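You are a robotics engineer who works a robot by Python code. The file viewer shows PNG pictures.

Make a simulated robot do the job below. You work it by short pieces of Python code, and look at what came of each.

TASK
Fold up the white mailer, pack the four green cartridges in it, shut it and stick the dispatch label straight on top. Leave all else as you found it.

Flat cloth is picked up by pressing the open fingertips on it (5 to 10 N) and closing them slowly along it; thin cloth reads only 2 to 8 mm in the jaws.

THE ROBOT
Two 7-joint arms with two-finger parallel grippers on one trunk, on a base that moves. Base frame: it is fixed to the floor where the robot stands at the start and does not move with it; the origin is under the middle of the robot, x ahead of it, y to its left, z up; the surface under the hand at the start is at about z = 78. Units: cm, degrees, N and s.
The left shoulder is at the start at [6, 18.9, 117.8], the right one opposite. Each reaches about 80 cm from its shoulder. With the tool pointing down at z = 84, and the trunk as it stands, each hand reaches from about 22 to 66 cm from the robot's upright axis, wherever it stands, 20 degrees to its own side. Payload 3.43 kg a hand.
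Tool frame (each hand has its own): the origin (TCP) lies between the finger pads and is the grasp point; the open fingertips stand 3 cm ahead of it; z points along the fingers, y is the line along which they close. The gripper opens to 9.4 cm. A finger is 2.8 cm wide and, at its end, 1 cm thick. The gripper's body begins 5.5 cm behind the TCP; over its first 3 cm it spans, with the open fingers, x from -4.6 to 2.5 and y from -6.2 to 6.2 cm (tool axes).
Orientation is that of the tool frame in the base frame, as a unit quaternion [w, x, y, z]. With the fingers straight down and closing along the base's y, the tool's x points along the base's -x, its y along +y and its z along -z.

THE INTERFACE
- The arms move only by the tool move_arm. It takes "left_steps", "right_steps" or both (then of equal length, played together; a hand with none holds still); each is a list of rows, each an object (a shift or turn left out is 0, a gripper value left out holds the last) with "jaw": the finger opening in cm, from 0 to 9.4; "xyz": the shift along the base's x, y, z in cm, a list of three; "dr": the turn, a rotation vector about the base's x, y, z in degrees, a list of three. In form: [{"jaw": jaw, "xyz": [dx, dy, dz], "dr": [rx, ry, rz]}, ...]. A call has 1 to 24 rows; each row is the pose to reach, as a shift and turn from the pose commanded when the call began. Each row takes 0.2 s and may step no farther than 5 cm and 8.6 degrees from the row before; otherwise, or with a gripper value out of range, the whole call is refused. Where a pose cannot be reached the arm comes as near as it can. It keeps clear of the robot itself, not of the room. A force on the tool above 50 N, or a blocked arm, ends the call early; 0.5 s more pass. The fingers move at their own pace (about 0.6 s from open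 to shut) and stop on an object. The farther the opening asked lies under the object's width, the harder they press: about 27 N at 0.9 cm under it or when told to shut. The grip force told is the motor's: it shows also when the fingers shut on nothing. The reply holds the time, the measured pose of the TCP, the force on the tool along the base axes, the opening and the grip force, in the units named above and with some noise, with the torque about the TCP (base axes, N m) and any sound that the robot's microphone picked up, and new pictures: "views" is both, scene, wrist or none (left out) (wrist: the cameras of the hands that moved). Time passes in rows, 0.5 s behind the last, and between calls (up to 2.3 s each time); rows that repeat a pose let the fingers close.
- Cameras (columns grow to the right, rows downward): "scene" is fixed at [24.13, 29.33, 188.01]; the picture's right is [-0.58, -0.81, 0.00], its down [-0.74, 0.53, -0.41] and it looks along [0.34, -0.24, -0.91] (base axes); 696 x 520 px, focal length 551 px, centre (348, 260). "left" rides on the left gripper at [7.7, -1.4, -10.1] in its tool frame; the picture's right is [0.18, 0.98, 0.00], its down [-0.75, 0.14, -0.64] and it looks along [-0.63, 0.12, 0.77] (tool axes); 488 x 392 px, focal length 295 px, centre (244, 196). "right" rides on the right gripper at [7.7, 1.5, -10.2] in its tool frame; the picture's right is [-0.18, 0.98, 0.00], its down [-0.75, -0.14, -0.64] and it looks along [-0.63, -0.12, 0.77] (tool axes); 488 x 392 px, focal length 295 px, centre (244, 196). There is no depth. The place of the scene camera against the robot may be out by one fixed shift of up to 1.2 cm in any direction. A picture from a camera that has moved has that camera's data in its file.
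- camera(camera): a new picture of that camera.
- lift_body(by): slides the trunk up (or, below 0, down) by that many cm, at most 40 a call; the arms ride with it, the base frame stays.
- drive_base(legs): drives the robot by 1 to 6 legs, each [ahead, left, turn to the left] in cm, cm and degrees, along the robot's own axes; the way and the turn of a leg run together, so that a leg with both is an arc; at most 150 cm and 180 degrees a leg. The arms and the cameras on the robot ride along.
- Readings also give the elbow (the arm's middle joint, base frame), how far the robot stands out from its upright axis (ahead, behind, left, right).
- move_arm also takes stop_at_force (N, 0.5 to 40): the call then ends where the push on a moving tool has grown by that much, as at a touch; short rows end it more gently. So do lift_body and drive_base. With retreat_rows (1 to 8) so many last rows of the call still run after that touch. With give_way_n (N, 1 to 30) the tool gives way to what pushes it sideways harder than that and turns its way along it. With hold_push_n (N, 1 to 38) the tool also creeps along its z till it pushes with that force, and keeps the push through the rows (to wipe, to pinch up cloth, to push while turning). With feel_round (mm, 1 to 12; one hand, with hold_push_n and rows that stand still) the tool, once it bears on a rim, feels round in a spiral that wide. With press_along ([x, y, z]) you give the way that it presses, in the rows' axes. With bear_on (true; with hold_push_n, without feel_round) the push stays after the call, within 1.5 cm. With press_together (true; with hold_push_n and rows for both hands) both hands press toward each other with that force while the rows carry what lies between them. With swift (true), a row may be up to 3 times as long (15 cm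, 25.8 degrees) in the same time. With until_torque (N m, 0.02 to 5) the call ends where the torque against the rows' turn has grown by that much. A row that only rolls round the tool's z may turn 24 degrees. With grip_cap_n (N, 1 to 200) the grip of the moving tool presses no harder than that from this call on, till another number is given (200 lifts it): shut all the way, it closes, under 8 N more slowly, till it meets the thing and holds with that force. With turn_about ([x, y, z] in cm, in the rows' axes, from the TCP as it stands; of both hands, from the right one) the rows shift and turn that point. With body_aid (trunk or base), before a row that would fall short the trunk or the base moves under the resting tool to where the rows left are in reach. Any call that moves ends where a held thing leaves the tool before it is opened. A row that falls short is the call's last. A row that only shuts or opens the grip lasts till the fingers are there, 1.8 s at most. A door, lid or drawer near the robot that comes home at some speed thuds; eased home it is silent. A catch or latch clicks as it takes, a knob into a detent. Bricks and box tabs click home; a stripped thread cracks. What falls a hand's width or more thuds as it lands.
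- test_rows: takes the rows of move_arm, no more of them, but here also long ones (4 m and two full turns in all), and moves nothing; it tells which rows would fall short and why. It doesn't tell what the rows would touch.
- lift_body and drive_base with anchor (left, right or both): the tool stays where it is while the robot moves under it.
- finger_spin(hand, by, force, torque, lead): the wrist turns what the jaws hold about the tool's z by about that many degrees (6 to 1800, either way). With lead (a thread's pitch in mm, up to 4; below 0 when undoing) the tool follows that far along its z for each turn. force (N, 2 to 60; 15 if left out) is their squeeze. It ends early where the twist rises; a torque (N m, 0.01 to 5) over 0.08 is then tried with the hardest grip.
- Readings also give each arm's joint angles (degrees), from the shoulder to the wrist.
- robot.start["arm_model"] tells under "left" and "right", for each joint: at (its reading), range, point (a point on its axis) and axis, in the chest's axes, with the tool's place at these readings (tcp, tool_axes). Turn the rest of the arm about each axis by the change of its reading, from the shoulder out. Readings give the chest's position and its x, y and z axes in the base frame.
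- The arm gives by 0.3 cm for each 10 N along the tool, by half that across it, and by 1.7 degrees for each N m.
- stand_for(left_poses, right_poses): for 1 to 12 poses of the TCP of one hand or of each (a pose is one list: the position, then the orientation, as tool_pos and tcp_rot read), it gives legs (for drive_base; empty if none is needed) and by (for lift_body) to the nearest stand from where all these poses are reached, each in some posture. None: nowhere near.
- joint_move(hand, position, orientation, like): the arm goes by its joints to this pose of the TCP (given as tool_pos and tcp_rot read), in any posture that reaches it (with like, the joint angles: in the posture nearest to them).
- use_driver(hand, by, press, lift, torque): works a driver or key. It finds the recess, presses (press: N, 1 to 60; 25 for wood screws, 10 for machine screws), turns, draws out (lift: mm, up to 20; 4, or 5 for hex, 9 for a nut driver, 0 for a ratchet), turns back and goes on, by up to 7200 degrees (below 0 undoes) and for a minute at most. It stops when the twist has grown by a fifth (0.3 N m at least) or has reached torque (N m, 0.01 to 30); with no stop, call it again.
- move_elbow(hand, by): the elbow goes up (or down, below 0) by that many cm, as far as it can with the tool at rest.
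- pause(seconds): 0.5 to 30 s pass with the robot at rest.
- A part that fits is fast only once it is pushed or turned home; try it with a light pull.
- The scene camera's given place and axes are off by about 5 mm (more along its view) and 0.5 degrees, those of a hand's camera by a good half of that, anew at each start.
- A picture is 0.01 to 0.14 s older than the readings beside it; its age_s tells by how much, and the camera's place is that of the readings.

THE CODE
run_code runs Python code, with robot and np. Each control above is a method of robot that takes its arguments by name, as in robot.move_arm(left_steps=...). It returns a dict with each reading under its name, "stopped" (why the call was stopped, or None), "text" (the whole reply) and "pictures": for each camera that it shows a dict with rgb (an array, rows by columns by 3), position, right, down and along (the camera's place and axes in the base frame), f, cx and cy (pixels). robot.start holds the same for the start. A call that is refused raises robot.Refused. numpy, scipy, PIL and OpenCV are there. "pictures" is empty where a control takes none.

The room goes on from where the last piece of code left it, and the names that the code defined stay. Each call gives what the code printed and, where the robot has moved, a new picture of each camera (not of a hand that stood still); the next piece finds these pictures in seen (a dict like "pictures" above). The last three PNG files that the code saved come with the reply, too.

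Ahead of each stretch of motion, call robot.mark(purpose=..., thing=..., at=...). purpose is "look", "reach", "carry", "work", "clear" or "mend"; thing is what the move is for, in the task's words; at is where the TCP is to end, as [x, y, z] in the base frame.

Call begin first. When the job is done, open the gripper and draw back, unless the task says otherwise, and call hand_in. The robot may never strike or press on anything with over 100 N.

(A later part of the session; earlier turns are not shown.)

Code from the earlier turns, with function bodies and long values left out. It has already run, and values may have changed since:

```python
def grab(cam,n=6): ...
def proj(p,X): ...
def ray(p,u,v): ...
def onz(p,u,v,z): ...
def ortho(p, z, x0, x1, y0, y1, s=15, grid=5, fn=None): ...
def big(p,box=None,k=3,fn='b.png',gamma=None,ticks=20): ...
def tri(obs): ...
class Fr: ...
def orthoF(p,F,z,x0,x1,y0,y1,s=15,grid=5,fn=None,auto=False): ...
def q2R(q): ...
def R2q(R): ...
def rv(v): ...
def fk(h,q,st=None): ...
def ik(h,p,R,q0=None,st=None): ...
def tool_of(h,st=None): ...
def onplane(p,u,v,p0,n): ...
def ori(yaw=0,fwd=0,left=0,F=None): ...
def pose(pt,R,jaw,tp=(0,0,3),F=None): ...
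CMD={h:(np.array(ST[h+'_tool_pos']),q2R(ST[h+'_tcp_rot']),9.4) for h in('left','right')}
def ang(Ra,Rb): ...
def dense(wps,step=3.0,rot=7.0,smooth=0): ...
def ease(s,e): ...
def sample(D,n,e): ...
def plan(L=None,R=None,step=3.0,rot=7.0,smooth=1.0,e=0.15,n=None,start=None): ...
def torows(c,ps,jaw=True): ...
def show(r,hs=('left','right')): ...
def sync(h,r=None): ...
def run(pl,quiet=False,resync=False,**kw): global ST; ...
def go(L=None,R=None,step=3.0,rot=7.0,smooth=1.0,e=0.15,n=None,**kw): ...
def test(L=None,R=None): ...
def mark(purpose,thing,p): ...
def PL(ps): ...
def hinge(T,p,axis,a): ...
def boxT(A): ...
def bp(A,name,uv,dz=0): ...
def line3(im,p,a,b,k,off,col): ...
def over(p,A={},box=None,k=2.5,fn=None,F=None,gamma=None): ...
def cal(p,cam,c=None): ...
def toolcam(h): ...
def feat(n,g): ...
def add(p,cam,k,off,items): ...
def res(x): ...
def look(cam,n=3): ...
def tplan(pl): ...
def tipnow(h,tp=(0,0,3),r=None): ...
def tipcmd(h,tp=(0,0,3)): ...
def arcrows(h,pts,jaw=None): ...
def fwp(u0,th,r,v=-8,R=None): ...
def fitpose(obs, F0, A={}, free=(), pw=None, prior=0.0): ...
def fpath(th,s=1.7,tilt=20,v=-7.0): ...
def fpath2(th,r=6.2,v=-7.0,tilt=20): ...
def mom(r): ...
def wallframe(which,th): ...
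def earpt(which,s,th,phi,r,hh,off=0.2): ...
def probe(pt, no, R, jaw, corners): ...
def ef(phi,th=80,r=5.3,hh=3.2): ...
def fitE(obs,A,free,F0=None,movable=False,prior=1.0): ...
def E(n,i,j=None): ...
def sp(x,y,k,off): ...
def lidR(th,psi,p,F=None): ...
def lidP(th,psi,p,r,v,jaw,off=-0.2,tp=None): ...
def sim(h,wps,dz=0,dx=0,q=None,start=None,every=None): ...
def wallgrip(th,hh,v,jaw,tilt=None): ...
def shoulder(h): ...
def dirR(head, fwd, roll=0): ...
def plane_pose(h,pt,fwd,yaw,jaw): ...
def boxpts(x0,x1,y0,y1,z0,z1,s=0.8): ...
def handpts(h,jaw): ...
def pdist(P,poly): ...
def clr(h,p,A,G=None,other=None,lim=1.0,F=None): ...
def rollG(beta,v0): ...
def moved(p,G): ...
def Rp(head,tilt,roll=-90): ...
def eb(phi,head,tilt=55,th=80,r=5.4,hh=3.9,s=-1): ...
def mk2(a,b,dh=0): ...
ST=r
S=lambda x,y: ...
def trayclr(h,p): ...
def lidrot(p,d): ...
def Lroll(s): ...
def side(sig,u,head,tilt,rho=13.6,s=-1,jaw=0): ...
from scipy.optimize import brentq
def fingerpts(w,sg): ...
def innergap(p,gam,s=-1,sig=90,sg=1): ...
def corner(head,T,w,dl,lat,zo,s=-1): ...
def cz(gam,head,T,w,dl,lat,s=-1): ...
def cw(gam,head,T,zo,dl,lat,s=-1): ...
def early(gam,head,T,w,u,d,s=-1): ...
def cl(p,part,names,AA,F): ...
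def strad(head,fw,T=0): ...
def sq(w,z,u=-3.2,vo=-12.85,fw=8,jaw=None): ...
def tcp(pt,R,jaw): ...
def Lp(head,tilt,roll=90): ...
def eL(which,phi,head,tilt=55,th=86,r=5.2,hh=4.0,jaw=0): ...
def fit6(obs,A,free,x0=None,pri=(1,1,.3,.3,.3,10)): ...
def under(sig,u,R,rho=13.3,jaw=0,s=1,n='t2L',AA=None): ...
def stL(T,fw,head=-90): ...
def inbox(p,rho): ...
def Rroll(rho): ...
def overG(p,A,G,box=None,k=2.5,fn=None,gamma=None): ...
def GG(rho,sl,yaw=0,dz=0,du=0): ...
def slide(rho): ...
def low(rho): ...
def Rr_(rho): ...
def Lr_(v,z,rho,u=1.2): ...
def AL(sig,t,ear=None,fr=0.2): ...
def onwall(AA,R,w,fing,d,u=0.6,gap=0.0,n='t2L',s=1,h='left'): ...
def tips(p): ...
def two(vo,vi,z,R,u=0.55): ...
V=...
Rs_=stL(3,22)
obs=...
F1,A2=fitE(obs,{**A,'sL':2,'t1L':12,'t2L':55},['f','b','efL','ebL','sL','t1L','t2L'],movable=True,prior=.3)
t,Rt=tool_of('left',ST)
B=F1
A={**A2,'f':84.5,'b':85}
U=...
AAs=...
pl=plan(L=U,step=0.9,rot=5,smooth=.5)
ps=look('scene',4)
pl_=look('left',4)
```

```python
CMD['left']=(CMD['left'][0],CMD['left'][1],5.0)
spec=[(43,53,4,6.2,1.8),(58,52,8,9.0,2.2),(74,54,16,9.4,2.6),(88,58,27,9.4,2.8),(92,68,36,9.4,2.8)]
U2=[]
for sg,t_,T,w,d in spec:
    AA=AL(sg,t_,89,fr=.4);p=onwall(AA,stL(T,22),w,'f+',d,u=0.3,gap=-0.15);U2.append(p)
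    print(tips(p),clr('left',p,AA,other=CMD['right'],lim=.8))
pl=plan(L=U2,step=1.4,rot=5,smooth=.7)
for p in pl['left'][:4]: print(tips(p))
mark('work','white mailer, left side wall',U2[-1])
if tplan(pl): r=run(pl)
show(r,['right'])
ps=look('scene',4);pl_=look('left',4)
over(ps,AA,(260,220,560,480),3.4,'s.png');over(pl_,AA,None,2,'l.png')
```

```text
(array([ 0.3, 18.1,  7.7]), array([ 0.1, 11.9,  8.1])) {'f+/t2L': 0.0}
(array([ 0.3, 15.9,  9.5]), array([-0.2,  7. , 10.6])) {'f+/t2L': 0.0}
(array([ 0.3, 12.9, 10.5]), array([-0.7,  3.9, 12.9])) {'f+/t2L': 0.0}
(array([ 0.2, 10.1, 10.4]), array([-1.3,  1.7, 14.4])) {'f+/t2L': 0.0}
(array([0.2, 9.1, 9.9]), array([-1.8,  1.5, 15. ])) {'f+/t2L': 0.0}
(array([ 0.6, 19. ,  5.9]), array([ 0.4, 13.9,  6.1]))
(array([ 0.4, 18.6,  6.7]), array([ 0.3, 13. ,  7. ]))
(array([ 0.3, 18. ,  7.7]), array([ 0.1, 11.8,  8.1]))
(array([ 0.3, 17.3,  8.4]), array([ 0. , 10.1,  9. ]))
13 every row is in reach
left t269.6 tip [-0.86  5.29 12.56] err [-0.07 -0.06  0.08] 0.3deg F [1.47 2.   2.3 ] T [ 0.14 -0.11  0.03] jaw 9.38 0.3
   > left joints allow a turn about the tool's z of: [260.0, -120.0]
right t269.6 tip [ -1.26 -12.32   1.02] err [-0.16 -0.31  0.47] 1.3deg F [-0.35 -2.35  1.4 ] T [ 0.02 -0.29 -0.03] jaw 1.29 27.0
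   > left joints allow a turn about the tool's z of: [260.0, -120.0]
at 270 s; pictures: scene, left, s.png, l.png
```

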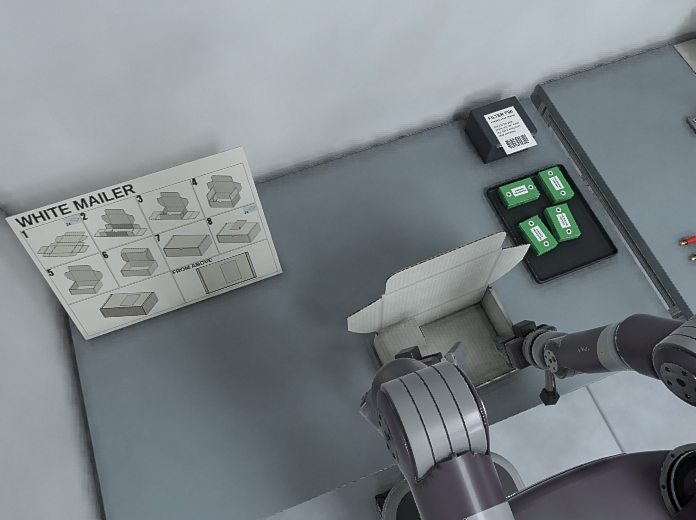

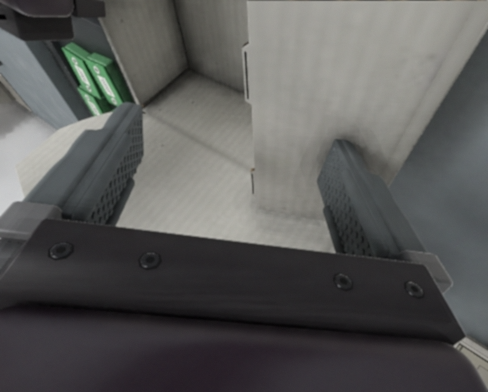

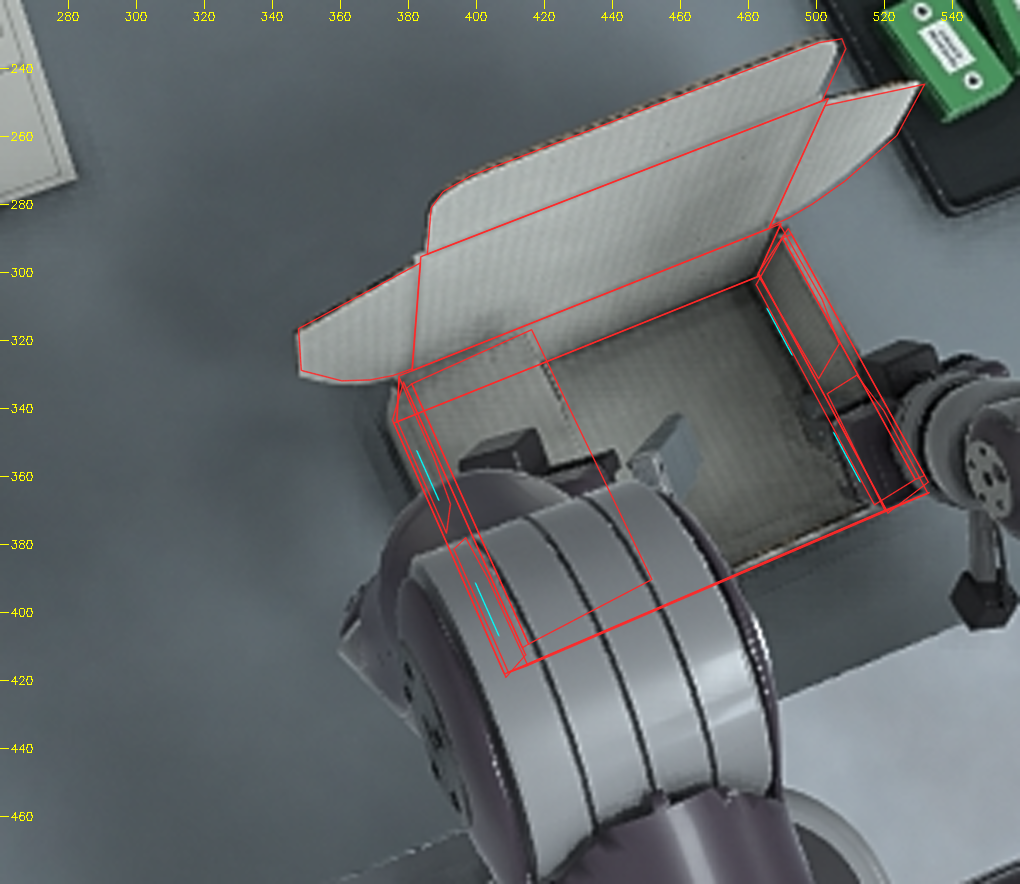

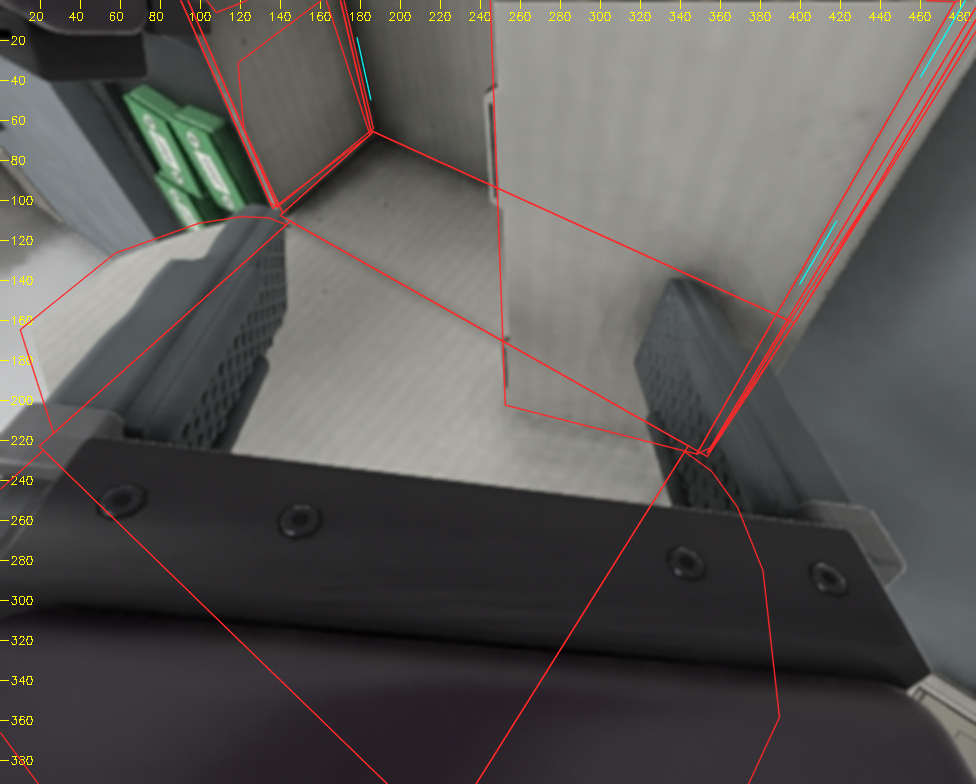

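```python
sync('right')
big(pl_,(220,0,488,260),3.6,'l.png',gamma='auto');big(ps,(330,280,560,440),4.6,'s.png',gamma='auto')
```

```text
at 270 s; pictures: l.png, s.png
```

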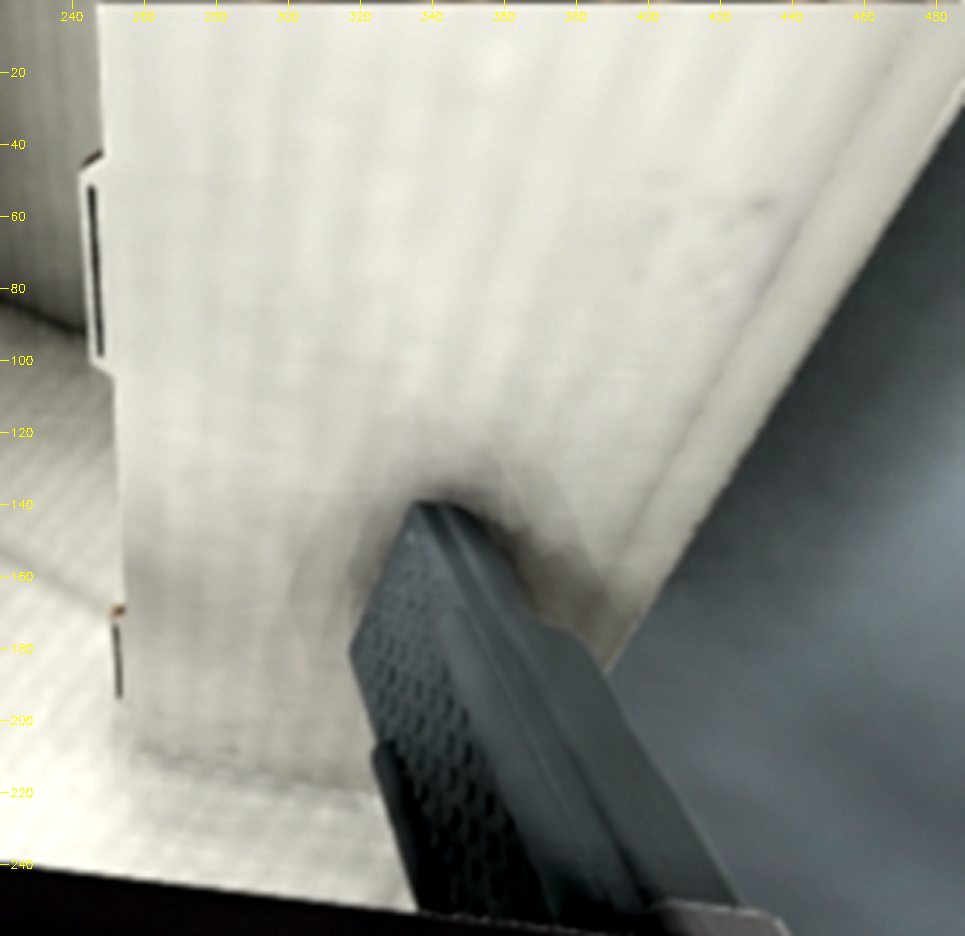

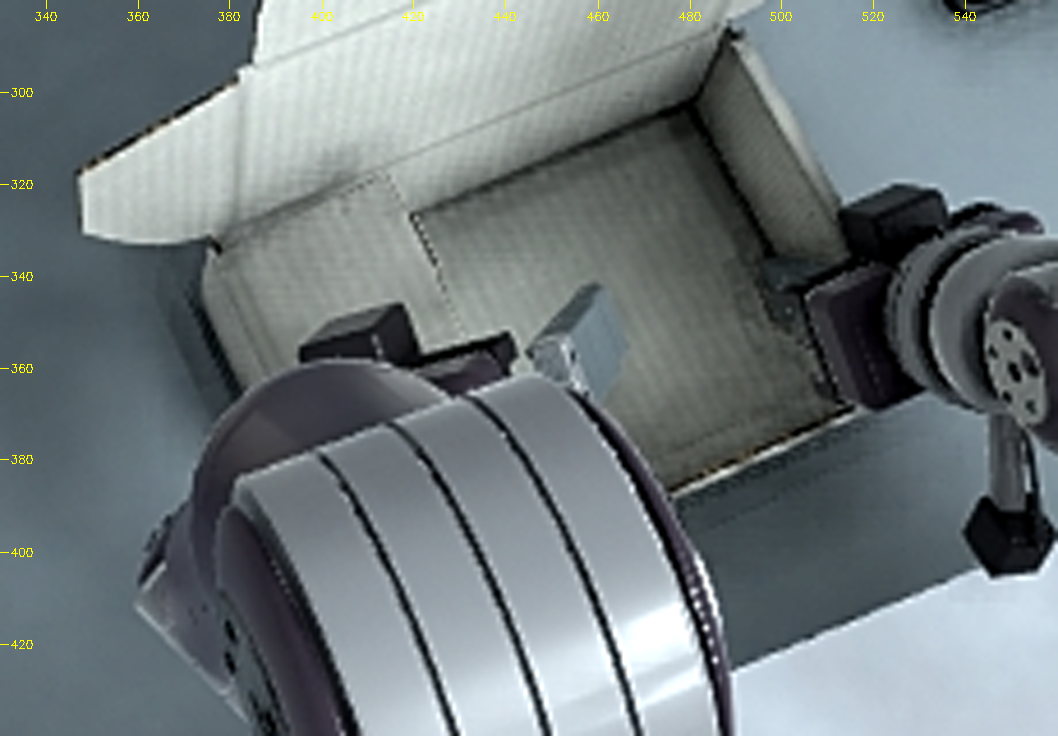

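```python
obs=[(pl_,'t2L',[(-7.4,28.05),(7.4,28.05)],(248,10)),(pl_,'t2L',(-5.78,28.05),(249,42)),(pl_,'t2L',(-2.56,28.05),(252,105)),(pl_,'t2L',(2.56,28.05),(254,168)),(pl_,'t2L',(7.4,28.05),(255,206)),
(pl_,'t2L',[(-7.7,20.65),(7.7,20.65)],(468,18)),(pl_,'t2L',[(-7.7,20.65),(7.7,20.65)],(394,155)),(pl_,'sL',[(-7.7,20.05),(7.7,20.05)],(484,27)),(pl_,'sL',[(-7.7,20.05),(7.7,20.05)],(390,180)),(pl_,'base',(7.9,-11.7),(187,68)),
(ps,'t2L',(7.4,28.05),(413,317.5)),(ps,'t2L',(7.7,20.65),(378,337)),(ps,'b',(15.45,12.2),(376.5,331.5)),(ps,'b',(15.45,-12.2),(489,287)),(ps,'f',[(-15.45,-12.2),(-15.45,12.2)],(480,385.5)),(ps,'f',[(-15.45,-12.2),(-15.45,12.2)],(514,369)),(ps,'base',[(7.9,-12.2),(7.9,12.2)],(425,325)),(ps,'base',[(7.9,-12.2),(7.9,12.2)],(480,302))]
F1,A2=fitE(obs,AL(87,72,89,fr=.4),['f','b','sL','t1L','t2L'],movable=True,prior=1)
t,Rt=tool_of('right',ST);print(F1.l(t))
```

```text
shift [ 0.09 -0.2   0.63] {'f': 87.3, 'b': 86.7, 'sL': 87.5, 't1L': 83.7, 't2L': -16.7} res [ 0.   0.2 -1.6 -0.4 -0.2  0.1  1.   0.5  1.4  0.5 -1.6  1.1  0.3  2.3
  0.4  1.1 -0.3  2.  -3.   1.8 -0.   1.1 -1.5 -0.6  0.6 -0.8 -0.7]
[ -2.69 -12.12   3.77]
at 270 s; pictures: none, as the robot has not moved
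```

```python
B=Fr(B.w([0.05,-0.15,0]),B.ang+0.45);A={**A,'f':86.5,'b':86}
def AG(gam,sig=89):
    t=180+gam-sig;t1=min(t*0.8,92);return {**A,'sL':sig,'t1L':t1,'t2L':t-t1,'efL':89,'ebL':89}
p0=CMD['left'];fp=B.l(p0[0]+p0[1]@[0,4.7,3])
H=[pose(fp+[0,0,-0.1],stL(34,22),3.2,(0,1.6,3)),onwall(AG(-19),stL(19,22),3.4,'f-',6.0,u=0.1,gap=-0.1),onwall(AG(-14),stL(9,22),7.0,'f-',6.0,u=0.1,gap=-0.1)]
gs=[-25,-19,-14]
for gam,T,d,fw,vo in((5,11,5.8,22,13.3),(30,9,5.5,22,13.2),(55,5,5.0,23,13.1),(72,3,5.2,24,13.0)):
    f=lambda w:tips(onwall(AG(gam),stL(T,fw),w,'f-',d,u=0.1,gap=-0.1))[0][1]-vo
    w=brentq(f,1.5,9.4,xtol=.02);H.append(onwall(AG(gam),stL(T,fw),w,'f-',d,u=0.1,gap=-0.1));gs.append(gam)
for p,g in zip(H,gs): print(g,tips(p),round(p[2],1),clr('left',p,AG(g),other=CMD['right'],lim=.8))
pl=plan(L=H,step=1.3,rot=4.5,smooth=.5)
for p in pl['left']: print(tips(p),round(p[2],1))
tplan(pl);q=sim('left',H+[pose([0.3,12.15,2],stL(0,25),1.3),pose([0.3,12.15,1],stL(0,28),1.3)])
```

```text
-25 (array([0.3, 9.3, 9.8]), array([-0.4,  6.6, 11.5])) 3.2 {'f+/t2L': 0.0, 'f-/t2L': 0.2}
-19 (array([ 0.6, 10. ,  9.4]), array([ 0.1,  6.8, 10.5])) 3.4 {'f+/t2L': 0.1, 'f-/t2L': 0.0}
-14 (array([ 0.5, 13.5,  9. ]), array([ 0.1,  6.6, 10. ])) 7.0 {'f-/t2L': 0.0}
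5 (array([ 0.6, 13.3,  6.7]), array([0.1, 6.4, 8. ])) 7.0 {'f-/t2L': 0.0}
30 (array([ 0.5, 13.2,  4.7]), array([0.1, 7.1, 5.5])) 6.2 {'f+/sL': 0.7, 'f-/t2L': 0.0}
55 (array([ 0.3, 13.1,  3.7]), array([0.1, 8.9, 4. ])) 4.2 {'f+/efL': 0.8, 'f+/ebL': 0.7, 'f+/sL': 0.6, 'f+/t1L': 0.7, 'f-/t2L': 0.0}
72 (array([ 0.2, 13. ,  2.8]), array([ 0.1, 10.2,  3. ])) 2.8 {'f+/efL': 0.6, 'f+/ebL': 0.7, 'f+/sL': 0.4, 'f+/t1L': 0.5, 'f-/t2L': 0.0}
(array([0.3, 9.3, 9.9]), array([-1.7,  2.1, 14.7])) 8.9
(array([0.2, 9.3, 9.9]), array([-1.4,  3.4, 13.8])) 7.3
(array([0.2, 9.3, 9.9]), array([-0.8,  5.4, 12.4])) 4.8
(array([0.3, 9.4, 9.8]), array([-0.4,  6.6, 11.4])) 3.2
(array([0.4, 9.6, 9.6]), array([-0.2,  6.7, 11.1])) 3.3
(array([0.5, 9.8, 9.5]), array([-0. ,  6.7, 10.8])) 3.3
(array([ 0.5, 10.1,  9.4]), array([ 0.1,  6.9, 10.5])) 3.4
(array([ 0.6, 11.5,  9.2]), array([ 0.1,  6.7, 10.3])) 4.9
(array([ 0.5, 13. ,  9. ]), array([ 0.1,  6.6, 10.1])) 6.5
(array([ 0.6, 13.5,  8.1]), array([0.1, 6.5, 9.2])) 7.0
(array([ 0.6, 13.4,  6.8]), array([0.1, 6.4, 8.1])) 7.0
(array([ 0.5, 13.3,  5.6]), array([0.1, 6.8, 6.7])) 6.6
(array([ 0.4, 13.2,  4.5]), array([0.1, 7.4, 5.3])) 5.9
(array([ 0.3, 13.1,  3.7]), array([0.1, 8.9, 4. ])) 4.2
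(array([ 0.2, 13. ,  3. ]), array([0.1, 9.9, 3.2])) 3.1
(array([ 0.2, 13. ,  2.8]), array([ 0.1, 10.2,  3. ])) 2.8
16 every row is in reach
[  2.  21.  46. 108. -66. -38.  59.] err 0.0 J6 [-7. 21. 29.] elb [-13.  21.  55.]
[ -9.  13.  53. 106. -44. -22.  51.] err 0.0 J6 [-8. 16. 31.] elb [-15.  17.  57.]
[-14.   2.  67.  96. -21.  -9.  35.] err 0.0 J6 [-8. 14. 31.] elb [-18.  16.  56.]
[-12.   7.  68.  94. -25. -14.  37.] err 0.0 J6 [-8. 14. 29.] elb [-17.  16.  55.]
[-13.   9.  73.  88. -14. -13.  27.] err 0.0 J6 [-8. 14. 27.] elb [-16.  16.  53.]
[-15.  12.  71.  89.   6. -16.  10.] err 0.0 J6 [-9. 13. 25.] elb [-16.  15.  52.]
[-16.  15.  71.  89.  13. -19.   4.] err 0.0 J6 [-9. 13. 24.] elb [-15.  15.  51.]
[-18.  19.  69.  89.  22. -22.  -3.] err 0.0 J6 [-10.  12.  23.] elb [-14.  14.  50.]
[-18.  21.  72.  87.  20. -27.  -1.] err 0.0 J6 [-11.  12.  22.] elb [-14.  13.  49.]
at 270 s; pictures: scene
```

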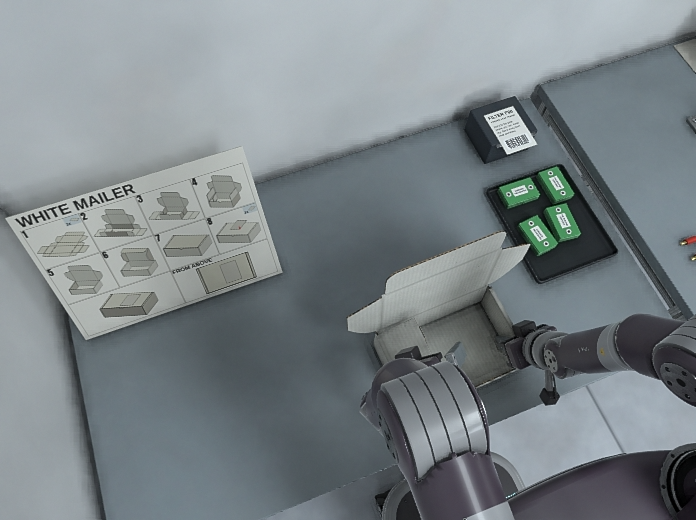

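```python
H=H[:2]+[onwall(AG(-14),stL(8,22),7.5,'f-',5.9,u=0.1,gap=-0.1)]
for gam,T,d,fw,vo in((5,9,5.7,22,14.0),(30,8,5.4,22,13.75),(55,4,5.0,23,13.35),(72,2,5.2,24,13.05)):
    f=lambda w:tips(onwall(AG(gam),stL(T,fw),w,'f-',d,u=0.1,gap=-0.1))[0][1]-vo
    w=brentq(f,1.5,9.4,xtol=.02);H.append(onwall(AG(gam),stL(T,fw),w,'f-',d,u=0.1,gap=-0.1))
pl=plan(L=H[:6],step=1.2,rot=4.5,smooth=.5)
mark('work','white mailer, left inner wall',H[-1])
if tplan(pl): r=run(pl)
show(r,['right'])
ps=look('scene',4);pl_=look('left',4)
over(ps,AG(55),(260,220,560,480),3.4,'s.png');over(pl_,AG(55),None,2,'l.png')
```

```text
16 every row is in reach
STOPPED: stopped in row 14 (left hand): the force on the tool passed its limit at 62 N (the readings are from after the stop); the commanded pose is now the measured one
left t272.8 tip [ 0.38 10.78  8.08] err [ 0.24 -0.2   4.22] 2.8deg F [0.42 2.15 7.  ] T [ 0.26 -0.05  0.  ] jaw 6.25 0.4
   > left joints allow a turn about the tool's z of: [330.0, -150.0]
   > stops so far: 1, the hardest at 62 N
   > stopped in row 14 (left hand): the force on the tool passed its limit at 62 N (the readings are from after the stop); the commanded pose is now the measured one
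STOPPED: stopped in row 14 (left hand): the force on the tool passed its limit at 62 N (the readings are from after the stop); the commanded pose is now the measured one
right t272.8 tip [ -1.53 -12.22   0.96] err [-0.1  -0.05 -0.06] 0.6deg F [0.76 0.69 3.4 ] T [ 0.04 -0.22 -0.16] jaw 1.29 26.7
   > left joints allow a turn about the tool's z of: [330.0, -150.0]
   > stops so far: 1, the hardest at 62 N
   > stopped in row 14 (left hand): the force on the tool passed its limit at 62 N (the readings are from after the stop); the commanded pose is now the measured one
at 273 s; hardest force stop 62 N; pictures: scene, left, s.png, l.png
```

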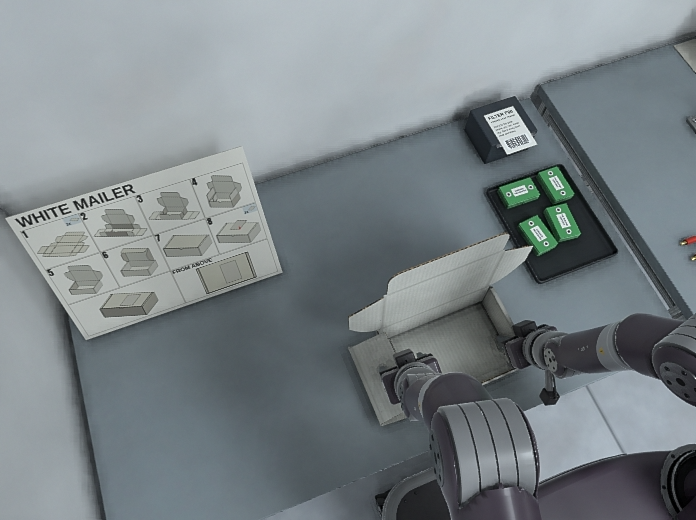

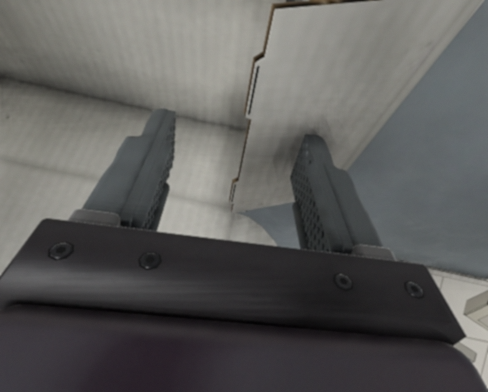

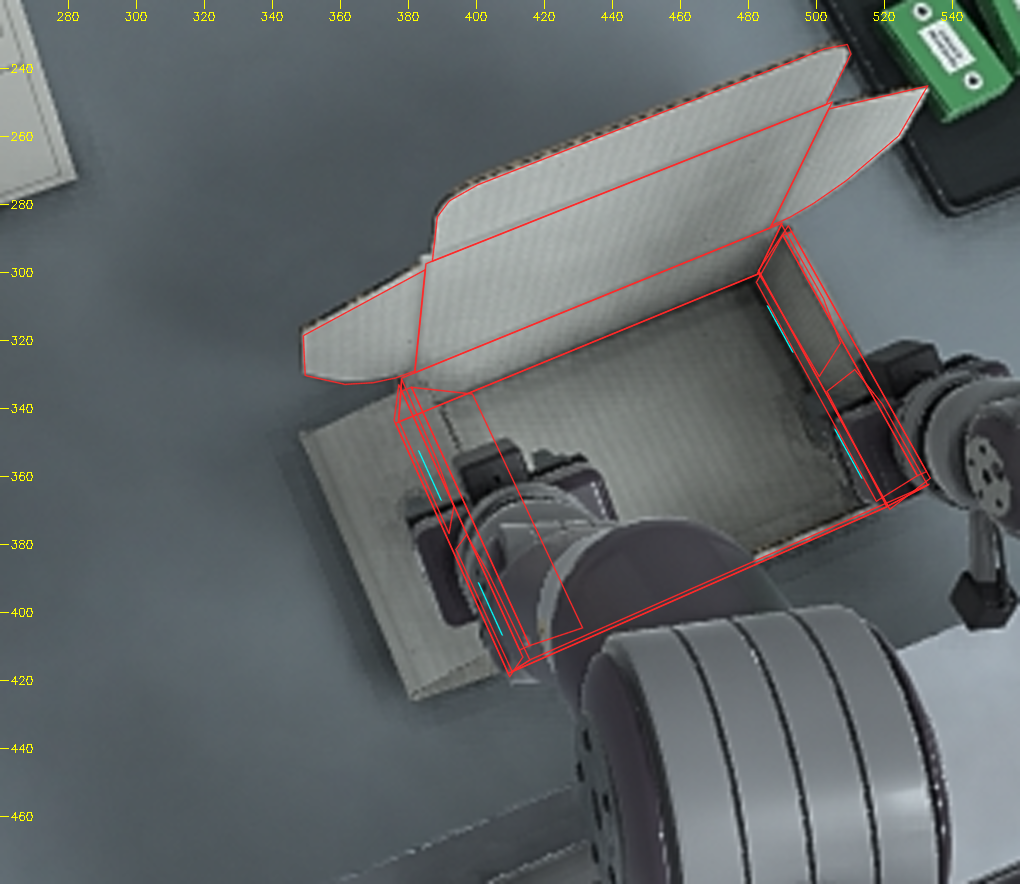

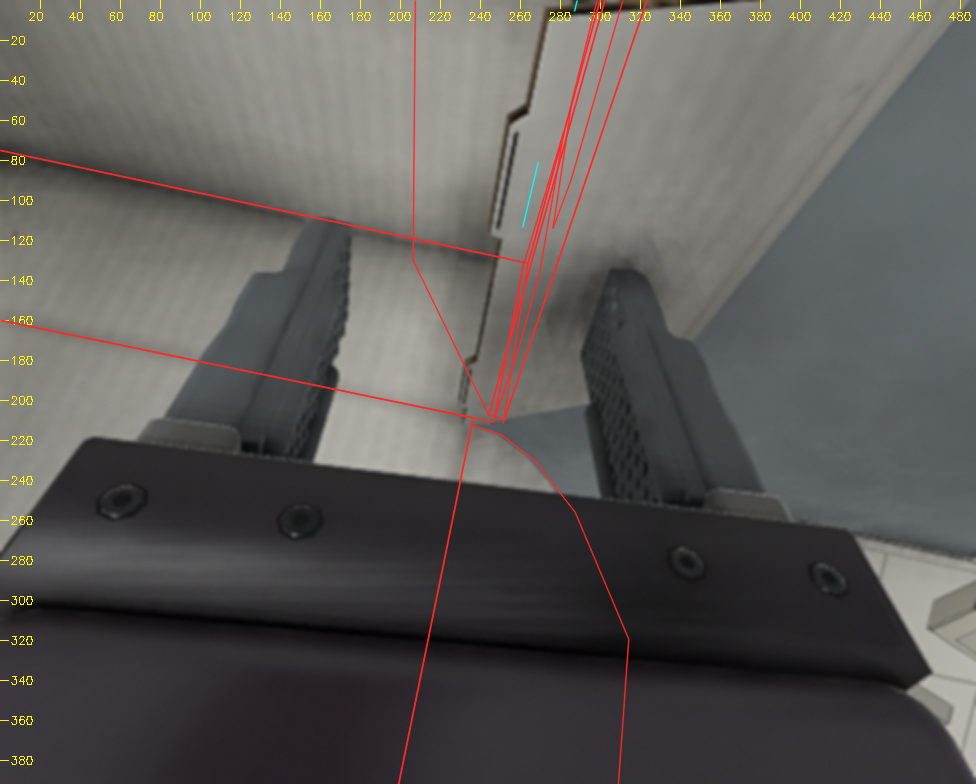

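```python
sync('right');CMD['left']=(CMD['left'][0],CMD['left'][1],6.25)
ps=look('scene',6);pl_=look('left',6);pr=look('right',4)
big(ps,(330,280,560,440),4.6,'s.png',gamma='auto');big(pl_,(200,0,488,260),3.4,'l.png',gamma='auto');big(pr,None,2,'r.png')
obs=[(pl_,'t2L',(-7.4,28.05),(273,5)),(pl_,'t2L',(-5.78,28.05),(264,55)),(pl_,'t2L',(-2.56,28.05),(250,118)),(pl_,'t2L',(2.56,28.05),(238,179)),(pl_,'t2L',(7.4,28.05),(233,212)),(pl_,'t2L',[(7.7,20.65),(7.4,28.05)],(290,203)),(pl_,'t2L',[(-7.7,20.65),(-7.4,28.05)],(370,1)),
(pl_,'sL',[(-7.7,20.05),(7.7,20.05)],(484,6)),(pl_,'sL',[(-7.7,20.05),(7.7,20.05)],(349,168)),(pl_,'t2L',[(-7.7,20.65),(7.7,20.65)],(474,6)),(pl_,'base',[(7.9,-12.2),(7.9,12.2)],(10,80)),(pl_,'base',[(7.9,-12.2),(7.9,12.2)],(230,127)),
(ps,'sL',(8.1,20.05),(348.5,348)),(ps,'sL',(-8.1,20.05),(381.5,425.5)),(ps,'t2L',(7.4,28.05),(386,332)),(ps,'b',(15.45,-12.2),(489.5,287)),(ps,'f',[(-15.45,-12.2),(-15.45,12.2)],(484,382)),(ps,'f',[(-15.45,-12.2),(-15.45,12.2)],(514,369))]
F1,A2=fitE(obs,AL(40,115,85,fr=.6),['f','sL','t1L','t2L'],movable=True,prior=2)
print(bp(A2,'t2L',[(0,20.65),(0,28.05)]),bp(A2,'sL',[(0,20.05)]));t,Rt=tool_of('left',ST);print(tips((t,Rt,6.25)))
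```

```text
shift [ 0.38  0.12 -0.35] {'f': 86.1, 'sL': 40.0, 't1L': 103.3, 't2L': 13.6} res [ 1.  -0.1 -0.2 -1.   0.3  1.2 -0.1 -0.2 -2.1  0.3  0.4 -1.  -0.5  0.9
  0.1  0.2 -0.5 -0.3 -2.1  0.3  0.1 -1.1 -1.4 -0.6 -2.7 -0.   0. ]
[[ 0.   17.78  5.43]
 [ 0.   10.98  8.33]] [ 0.   18.26  5.07]
(array([ 0.5, 13.9,  7.8]), array([0.2, 7.7, 8.4]))
at 273 s; pictures: s.png, l.png, r.png
```

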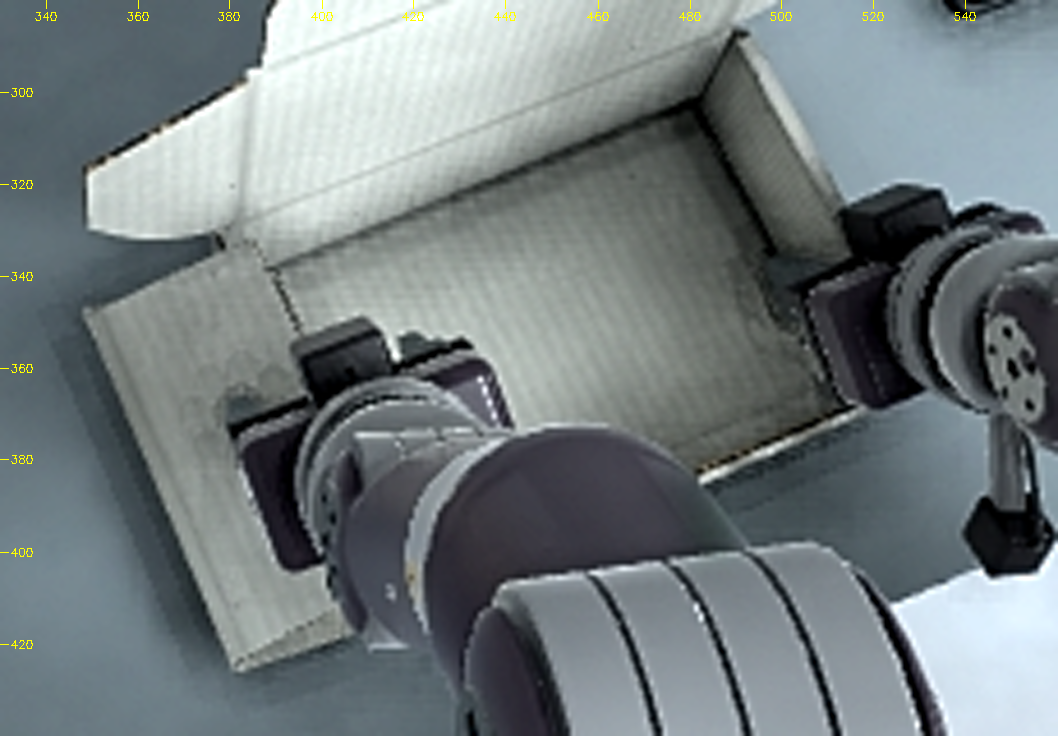

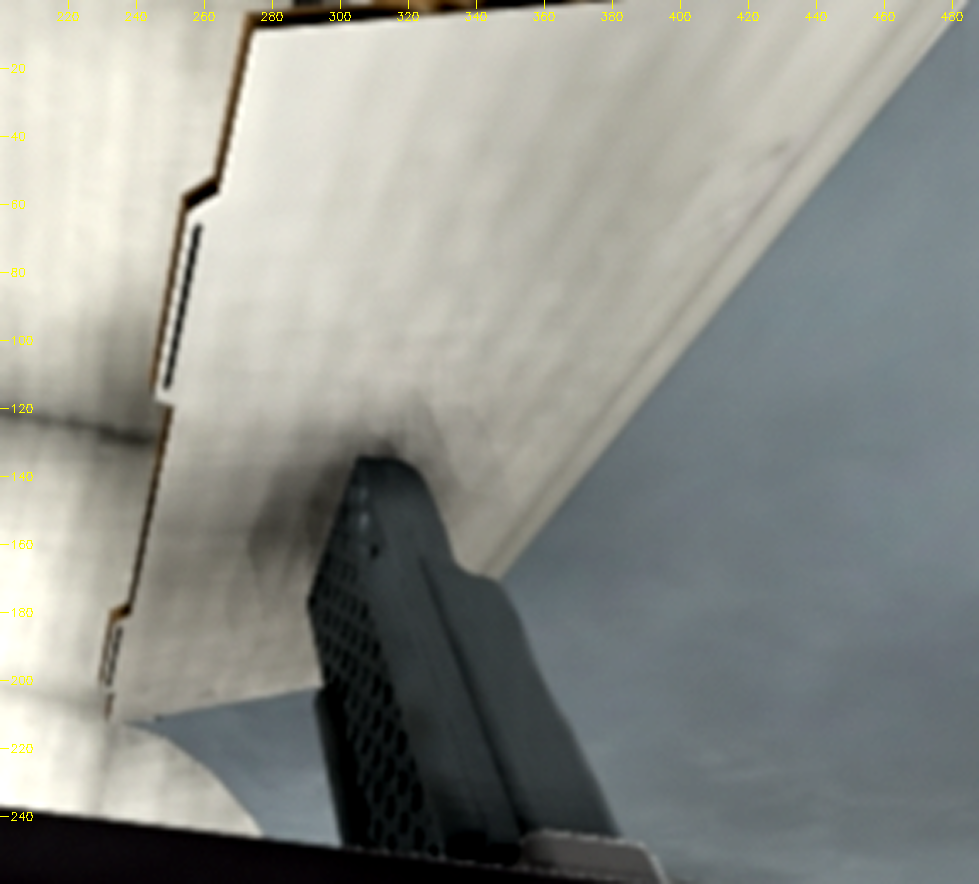

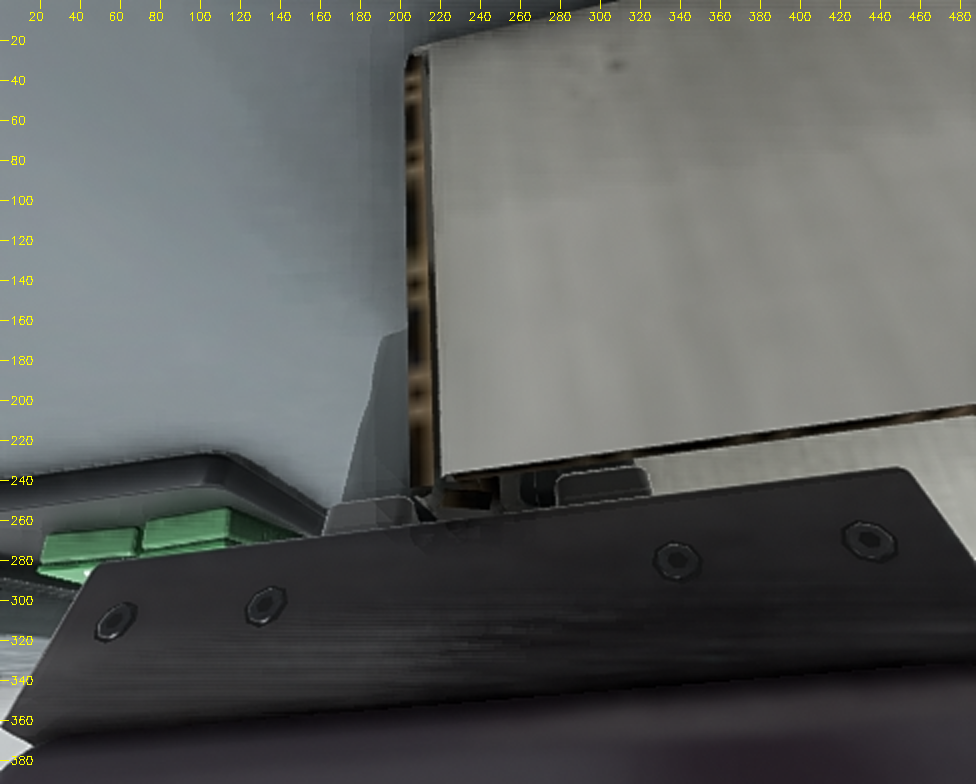

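```python
B=Fr(B.w([0.3,0.1,0]),B.ang-0.25)
def AS(sig,gam):
    t=180+gam-sig;t1=min(t*0.85,100);return {**A,'f':86,'b':86,'sL':sig,'t1L':t1,'t2L':t-t1,'efL':86,'ebL':86}
t,Rt=tool_of('left',ST);fp=B.l(t+Rt@[0,3.125,3]);print(fp)
K=[pose(fp+[0,0,0.35],stL(24,22),5.0,(0,2.5,3)),pose(fp+[0,0,0.4],stL(37,22),1.6,(0,0.8,3))]
K+=[onwall(AS(42,-27),stL(22,22),1.8,'f-',5.7,u=0.1),onwall(AS(44,-27),stL(20,22),8.3,'f-',5.6,u=0.1),onwall(AS(46,-28),stL(42,22),8.6,'f-',5.6,u=0.1)]
for p,AA in zip(K,[AS(40,-25),AS(40,-26),AS(42,-27),AS(44,-27),AS(46,-28)]): print(tips(p),round(p[2],1),clr('left',p,AA,lim=.9))
pl=plan(L=K,step=1.3,rot=5,smooth=.4)
for p in pl['left']: print(tips(p),round(p[2],1),clr('left',p,AS(42,-26),lim=.5))
tplan(pl)
```

```text
[ 0.18 13.79  7.75]
(array([ 0.2, 13.8,  8.1]), array([-0.6,  9.2, 10. ])) 5.0 {'f+/t2L': 0.2}
(array([ 0.2, 13.8,  8.2]), array([-0.2, 12.5,  9. ])) 1.6 {'f+/t2L': 0.0, 'f-/t2L': 0.4}
(array([ 0.4, 14.8,  8.1]), array([ 0.1, 13.1,  8.7])) 1.8 {'f+/t2L': 0.4, 'f-/t2L': 0.1}
(array([ 1.2, 20.8,  6.2]), array([ 0.1, 13. ,  8.9])) 8.3 {'f-/t2L': 0.0}
(array([ 2.3, 19.2,  3.7]), array([ 0.2, 12.9,  9.1])) 8.6 {'f-/t2L': 0.1}
(array([ 0.2, 13.8,  7.8]), array([-0.1,  7.7,  8.5])) 6.2 {'f+/t2L': 0.0}
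(array([ 0.2, 13.8,  7.8]), array([-0.2,  7.9,  8.7])) 6.0 {'f+/t2L': 0.0}
(array([ 0.2, 13.8,  7.8]), array([-0.3,  8.3,  9.1])) 5.7 {'f+/t2L': 0.0}
(array([ 0.2, 13.8,  7.9]), array([-0.5,  8.7,  9.6])) 5.3 {'f+/t2L': 0.0}
(array([ 0.2, 13.8,  8. ]), array([-0.6,  9.3,  9.9])) 5.0 {'f+/t2L': 0.0}
(array([ 0.2, 13.7,  8. ]), array([-0.4, 10.5,  9.7])) 3.7 {'f+/t2L': 0.1}
(array([ 0.2, 13.7,  8.1]), array([-0.3, 11.7,  9.3])) 2.4 {'f+/t2L': 0.0, 'f-/t2L': 0.2}
(array([ 0.2, 13.9,  8.1]), array([-0.1, 12.6,  9. ])) 1.6 {'f+/t2L': 0.0, 'f-/t2L': 0.3}
(array([ 0.3, 14.2,  8.1]), array([-0. , 12.8,  8.9])) 1.7 {'f+/t2L': 0.2, 'f-/t2L': 0.3}
(array([ 0.4, 14.6,  8.1]), array([ 0.1, 13. ,  8.8])) 1.8 {'f+/t2L': 0.3, 'f-/t2L': 0.2}
(array([ 0.5, 15.6,  7.8]), array([ 0.1, 13.1,  8.7])) 2.6 {'f-/t2L': 0.2}
(array([ 0.8, 18.1,  7. ]), array([ 0.1, 13.1,  8.8])) 5.4 {'f-/t2L': 0.2}
(array([ 1.2, 20.5,  6.3]), array([ 0.1, 12.9,  8.9])) 8.1 {'f-/t2L': 0.2}
(array([ 1.5, 20.5,  5.7]), array([ 0.2, 12.9,  8.9])) 8.4 {'f-/t2L': 0.3}
(array([ 1.7, 20.2,  5.1]), array([ 0.2, 12.9,  8.9])) 8.4 {'f-/t2L': 0.4}
(array([ 2. , 19.8,  4.5]), array([ 0.2, 12.8,  9. ])) 8.5 {'f-/t2L': 0.4}
(array([ 2.2, 19.5,  4.1]), array([ 0.2, 12.8,  9. ])) 8.6 {'f-/t2L': 0.4}
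(array([ 2.3, 19.3,  3.8]), array([ 0.2, 12.8,  9.1])) 8.6 {'f-/t2L': 0.5}
(array([ 2.3, 19.2,  3.7]), array([ 0.2, 12.9,  9.1])) 8.6 {'f-/t2L': 0.5}
19 every row is in reach
at 273 s; pictures: scene
```

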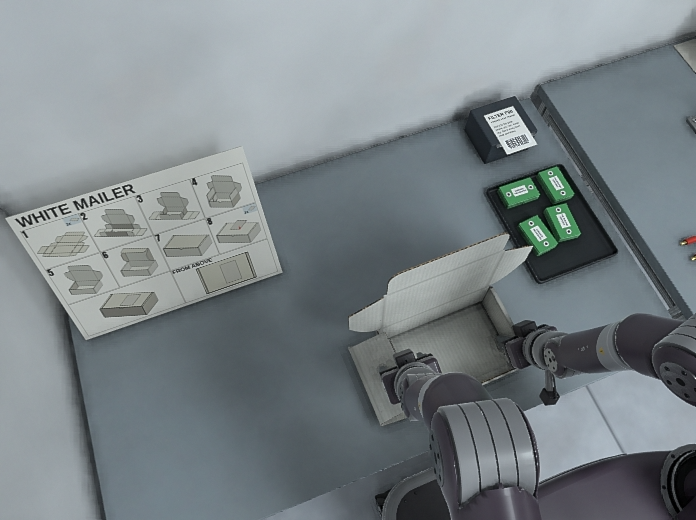

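```python
K[0]=pose(fp+[0,0,0.15],stL(30,22),5.2,(0,2.6,3));K[1]=pose(fp+[0,0,0.25],stL(38,22),1.6,(0,0.8,3));K[2]=onwall(AS(42,-27),stL(25,22),1.8,'f-',5.7,u=0.1);K[3]=onwall(AS(44,-27),stL(23,22),8.3,'f-',5.6,u=0.1)
pl=plan(L=K,step=1.5,rot=6,smooth=.4)
mark('mend','white mailer, left side wall',K[-1])
if tplan(pl): r=run(pl,stop_at_force=12)
ps=look('scene',4);pl_=look('left',4)
over(ps,AS(46,-28),(260,220,560,480),3.4,'s.png');over(pl_,AS(46,-28),None,2,'l.png')
```

```text
15 every row is in reach
STOPPED: stopped in row 8 (left hand): the force on the tool changed by as much as was asked; the commanded pose now lies on the row's line, as far along as the tool got
left t275.5 tip [ 0.05 13.01  8.56] err [-1.27 -3.29  2.36] 6.2deg F [-0.73  1.78  3.7 ] T [0.05 0.02 0.02] jaw 2.09 0.0
   > left joints allow a turn about the tool's z of: [260.0, -120.0]
   > stops so far: 1, the hardest at 62 N
   > stopped in row 8 (left hand): the force on the tool changed by as much as was asked; the commanded pose now lies on the row's line, as far along as the tool got
at 276 s; pictures: scene, left, s.png, l.png
```

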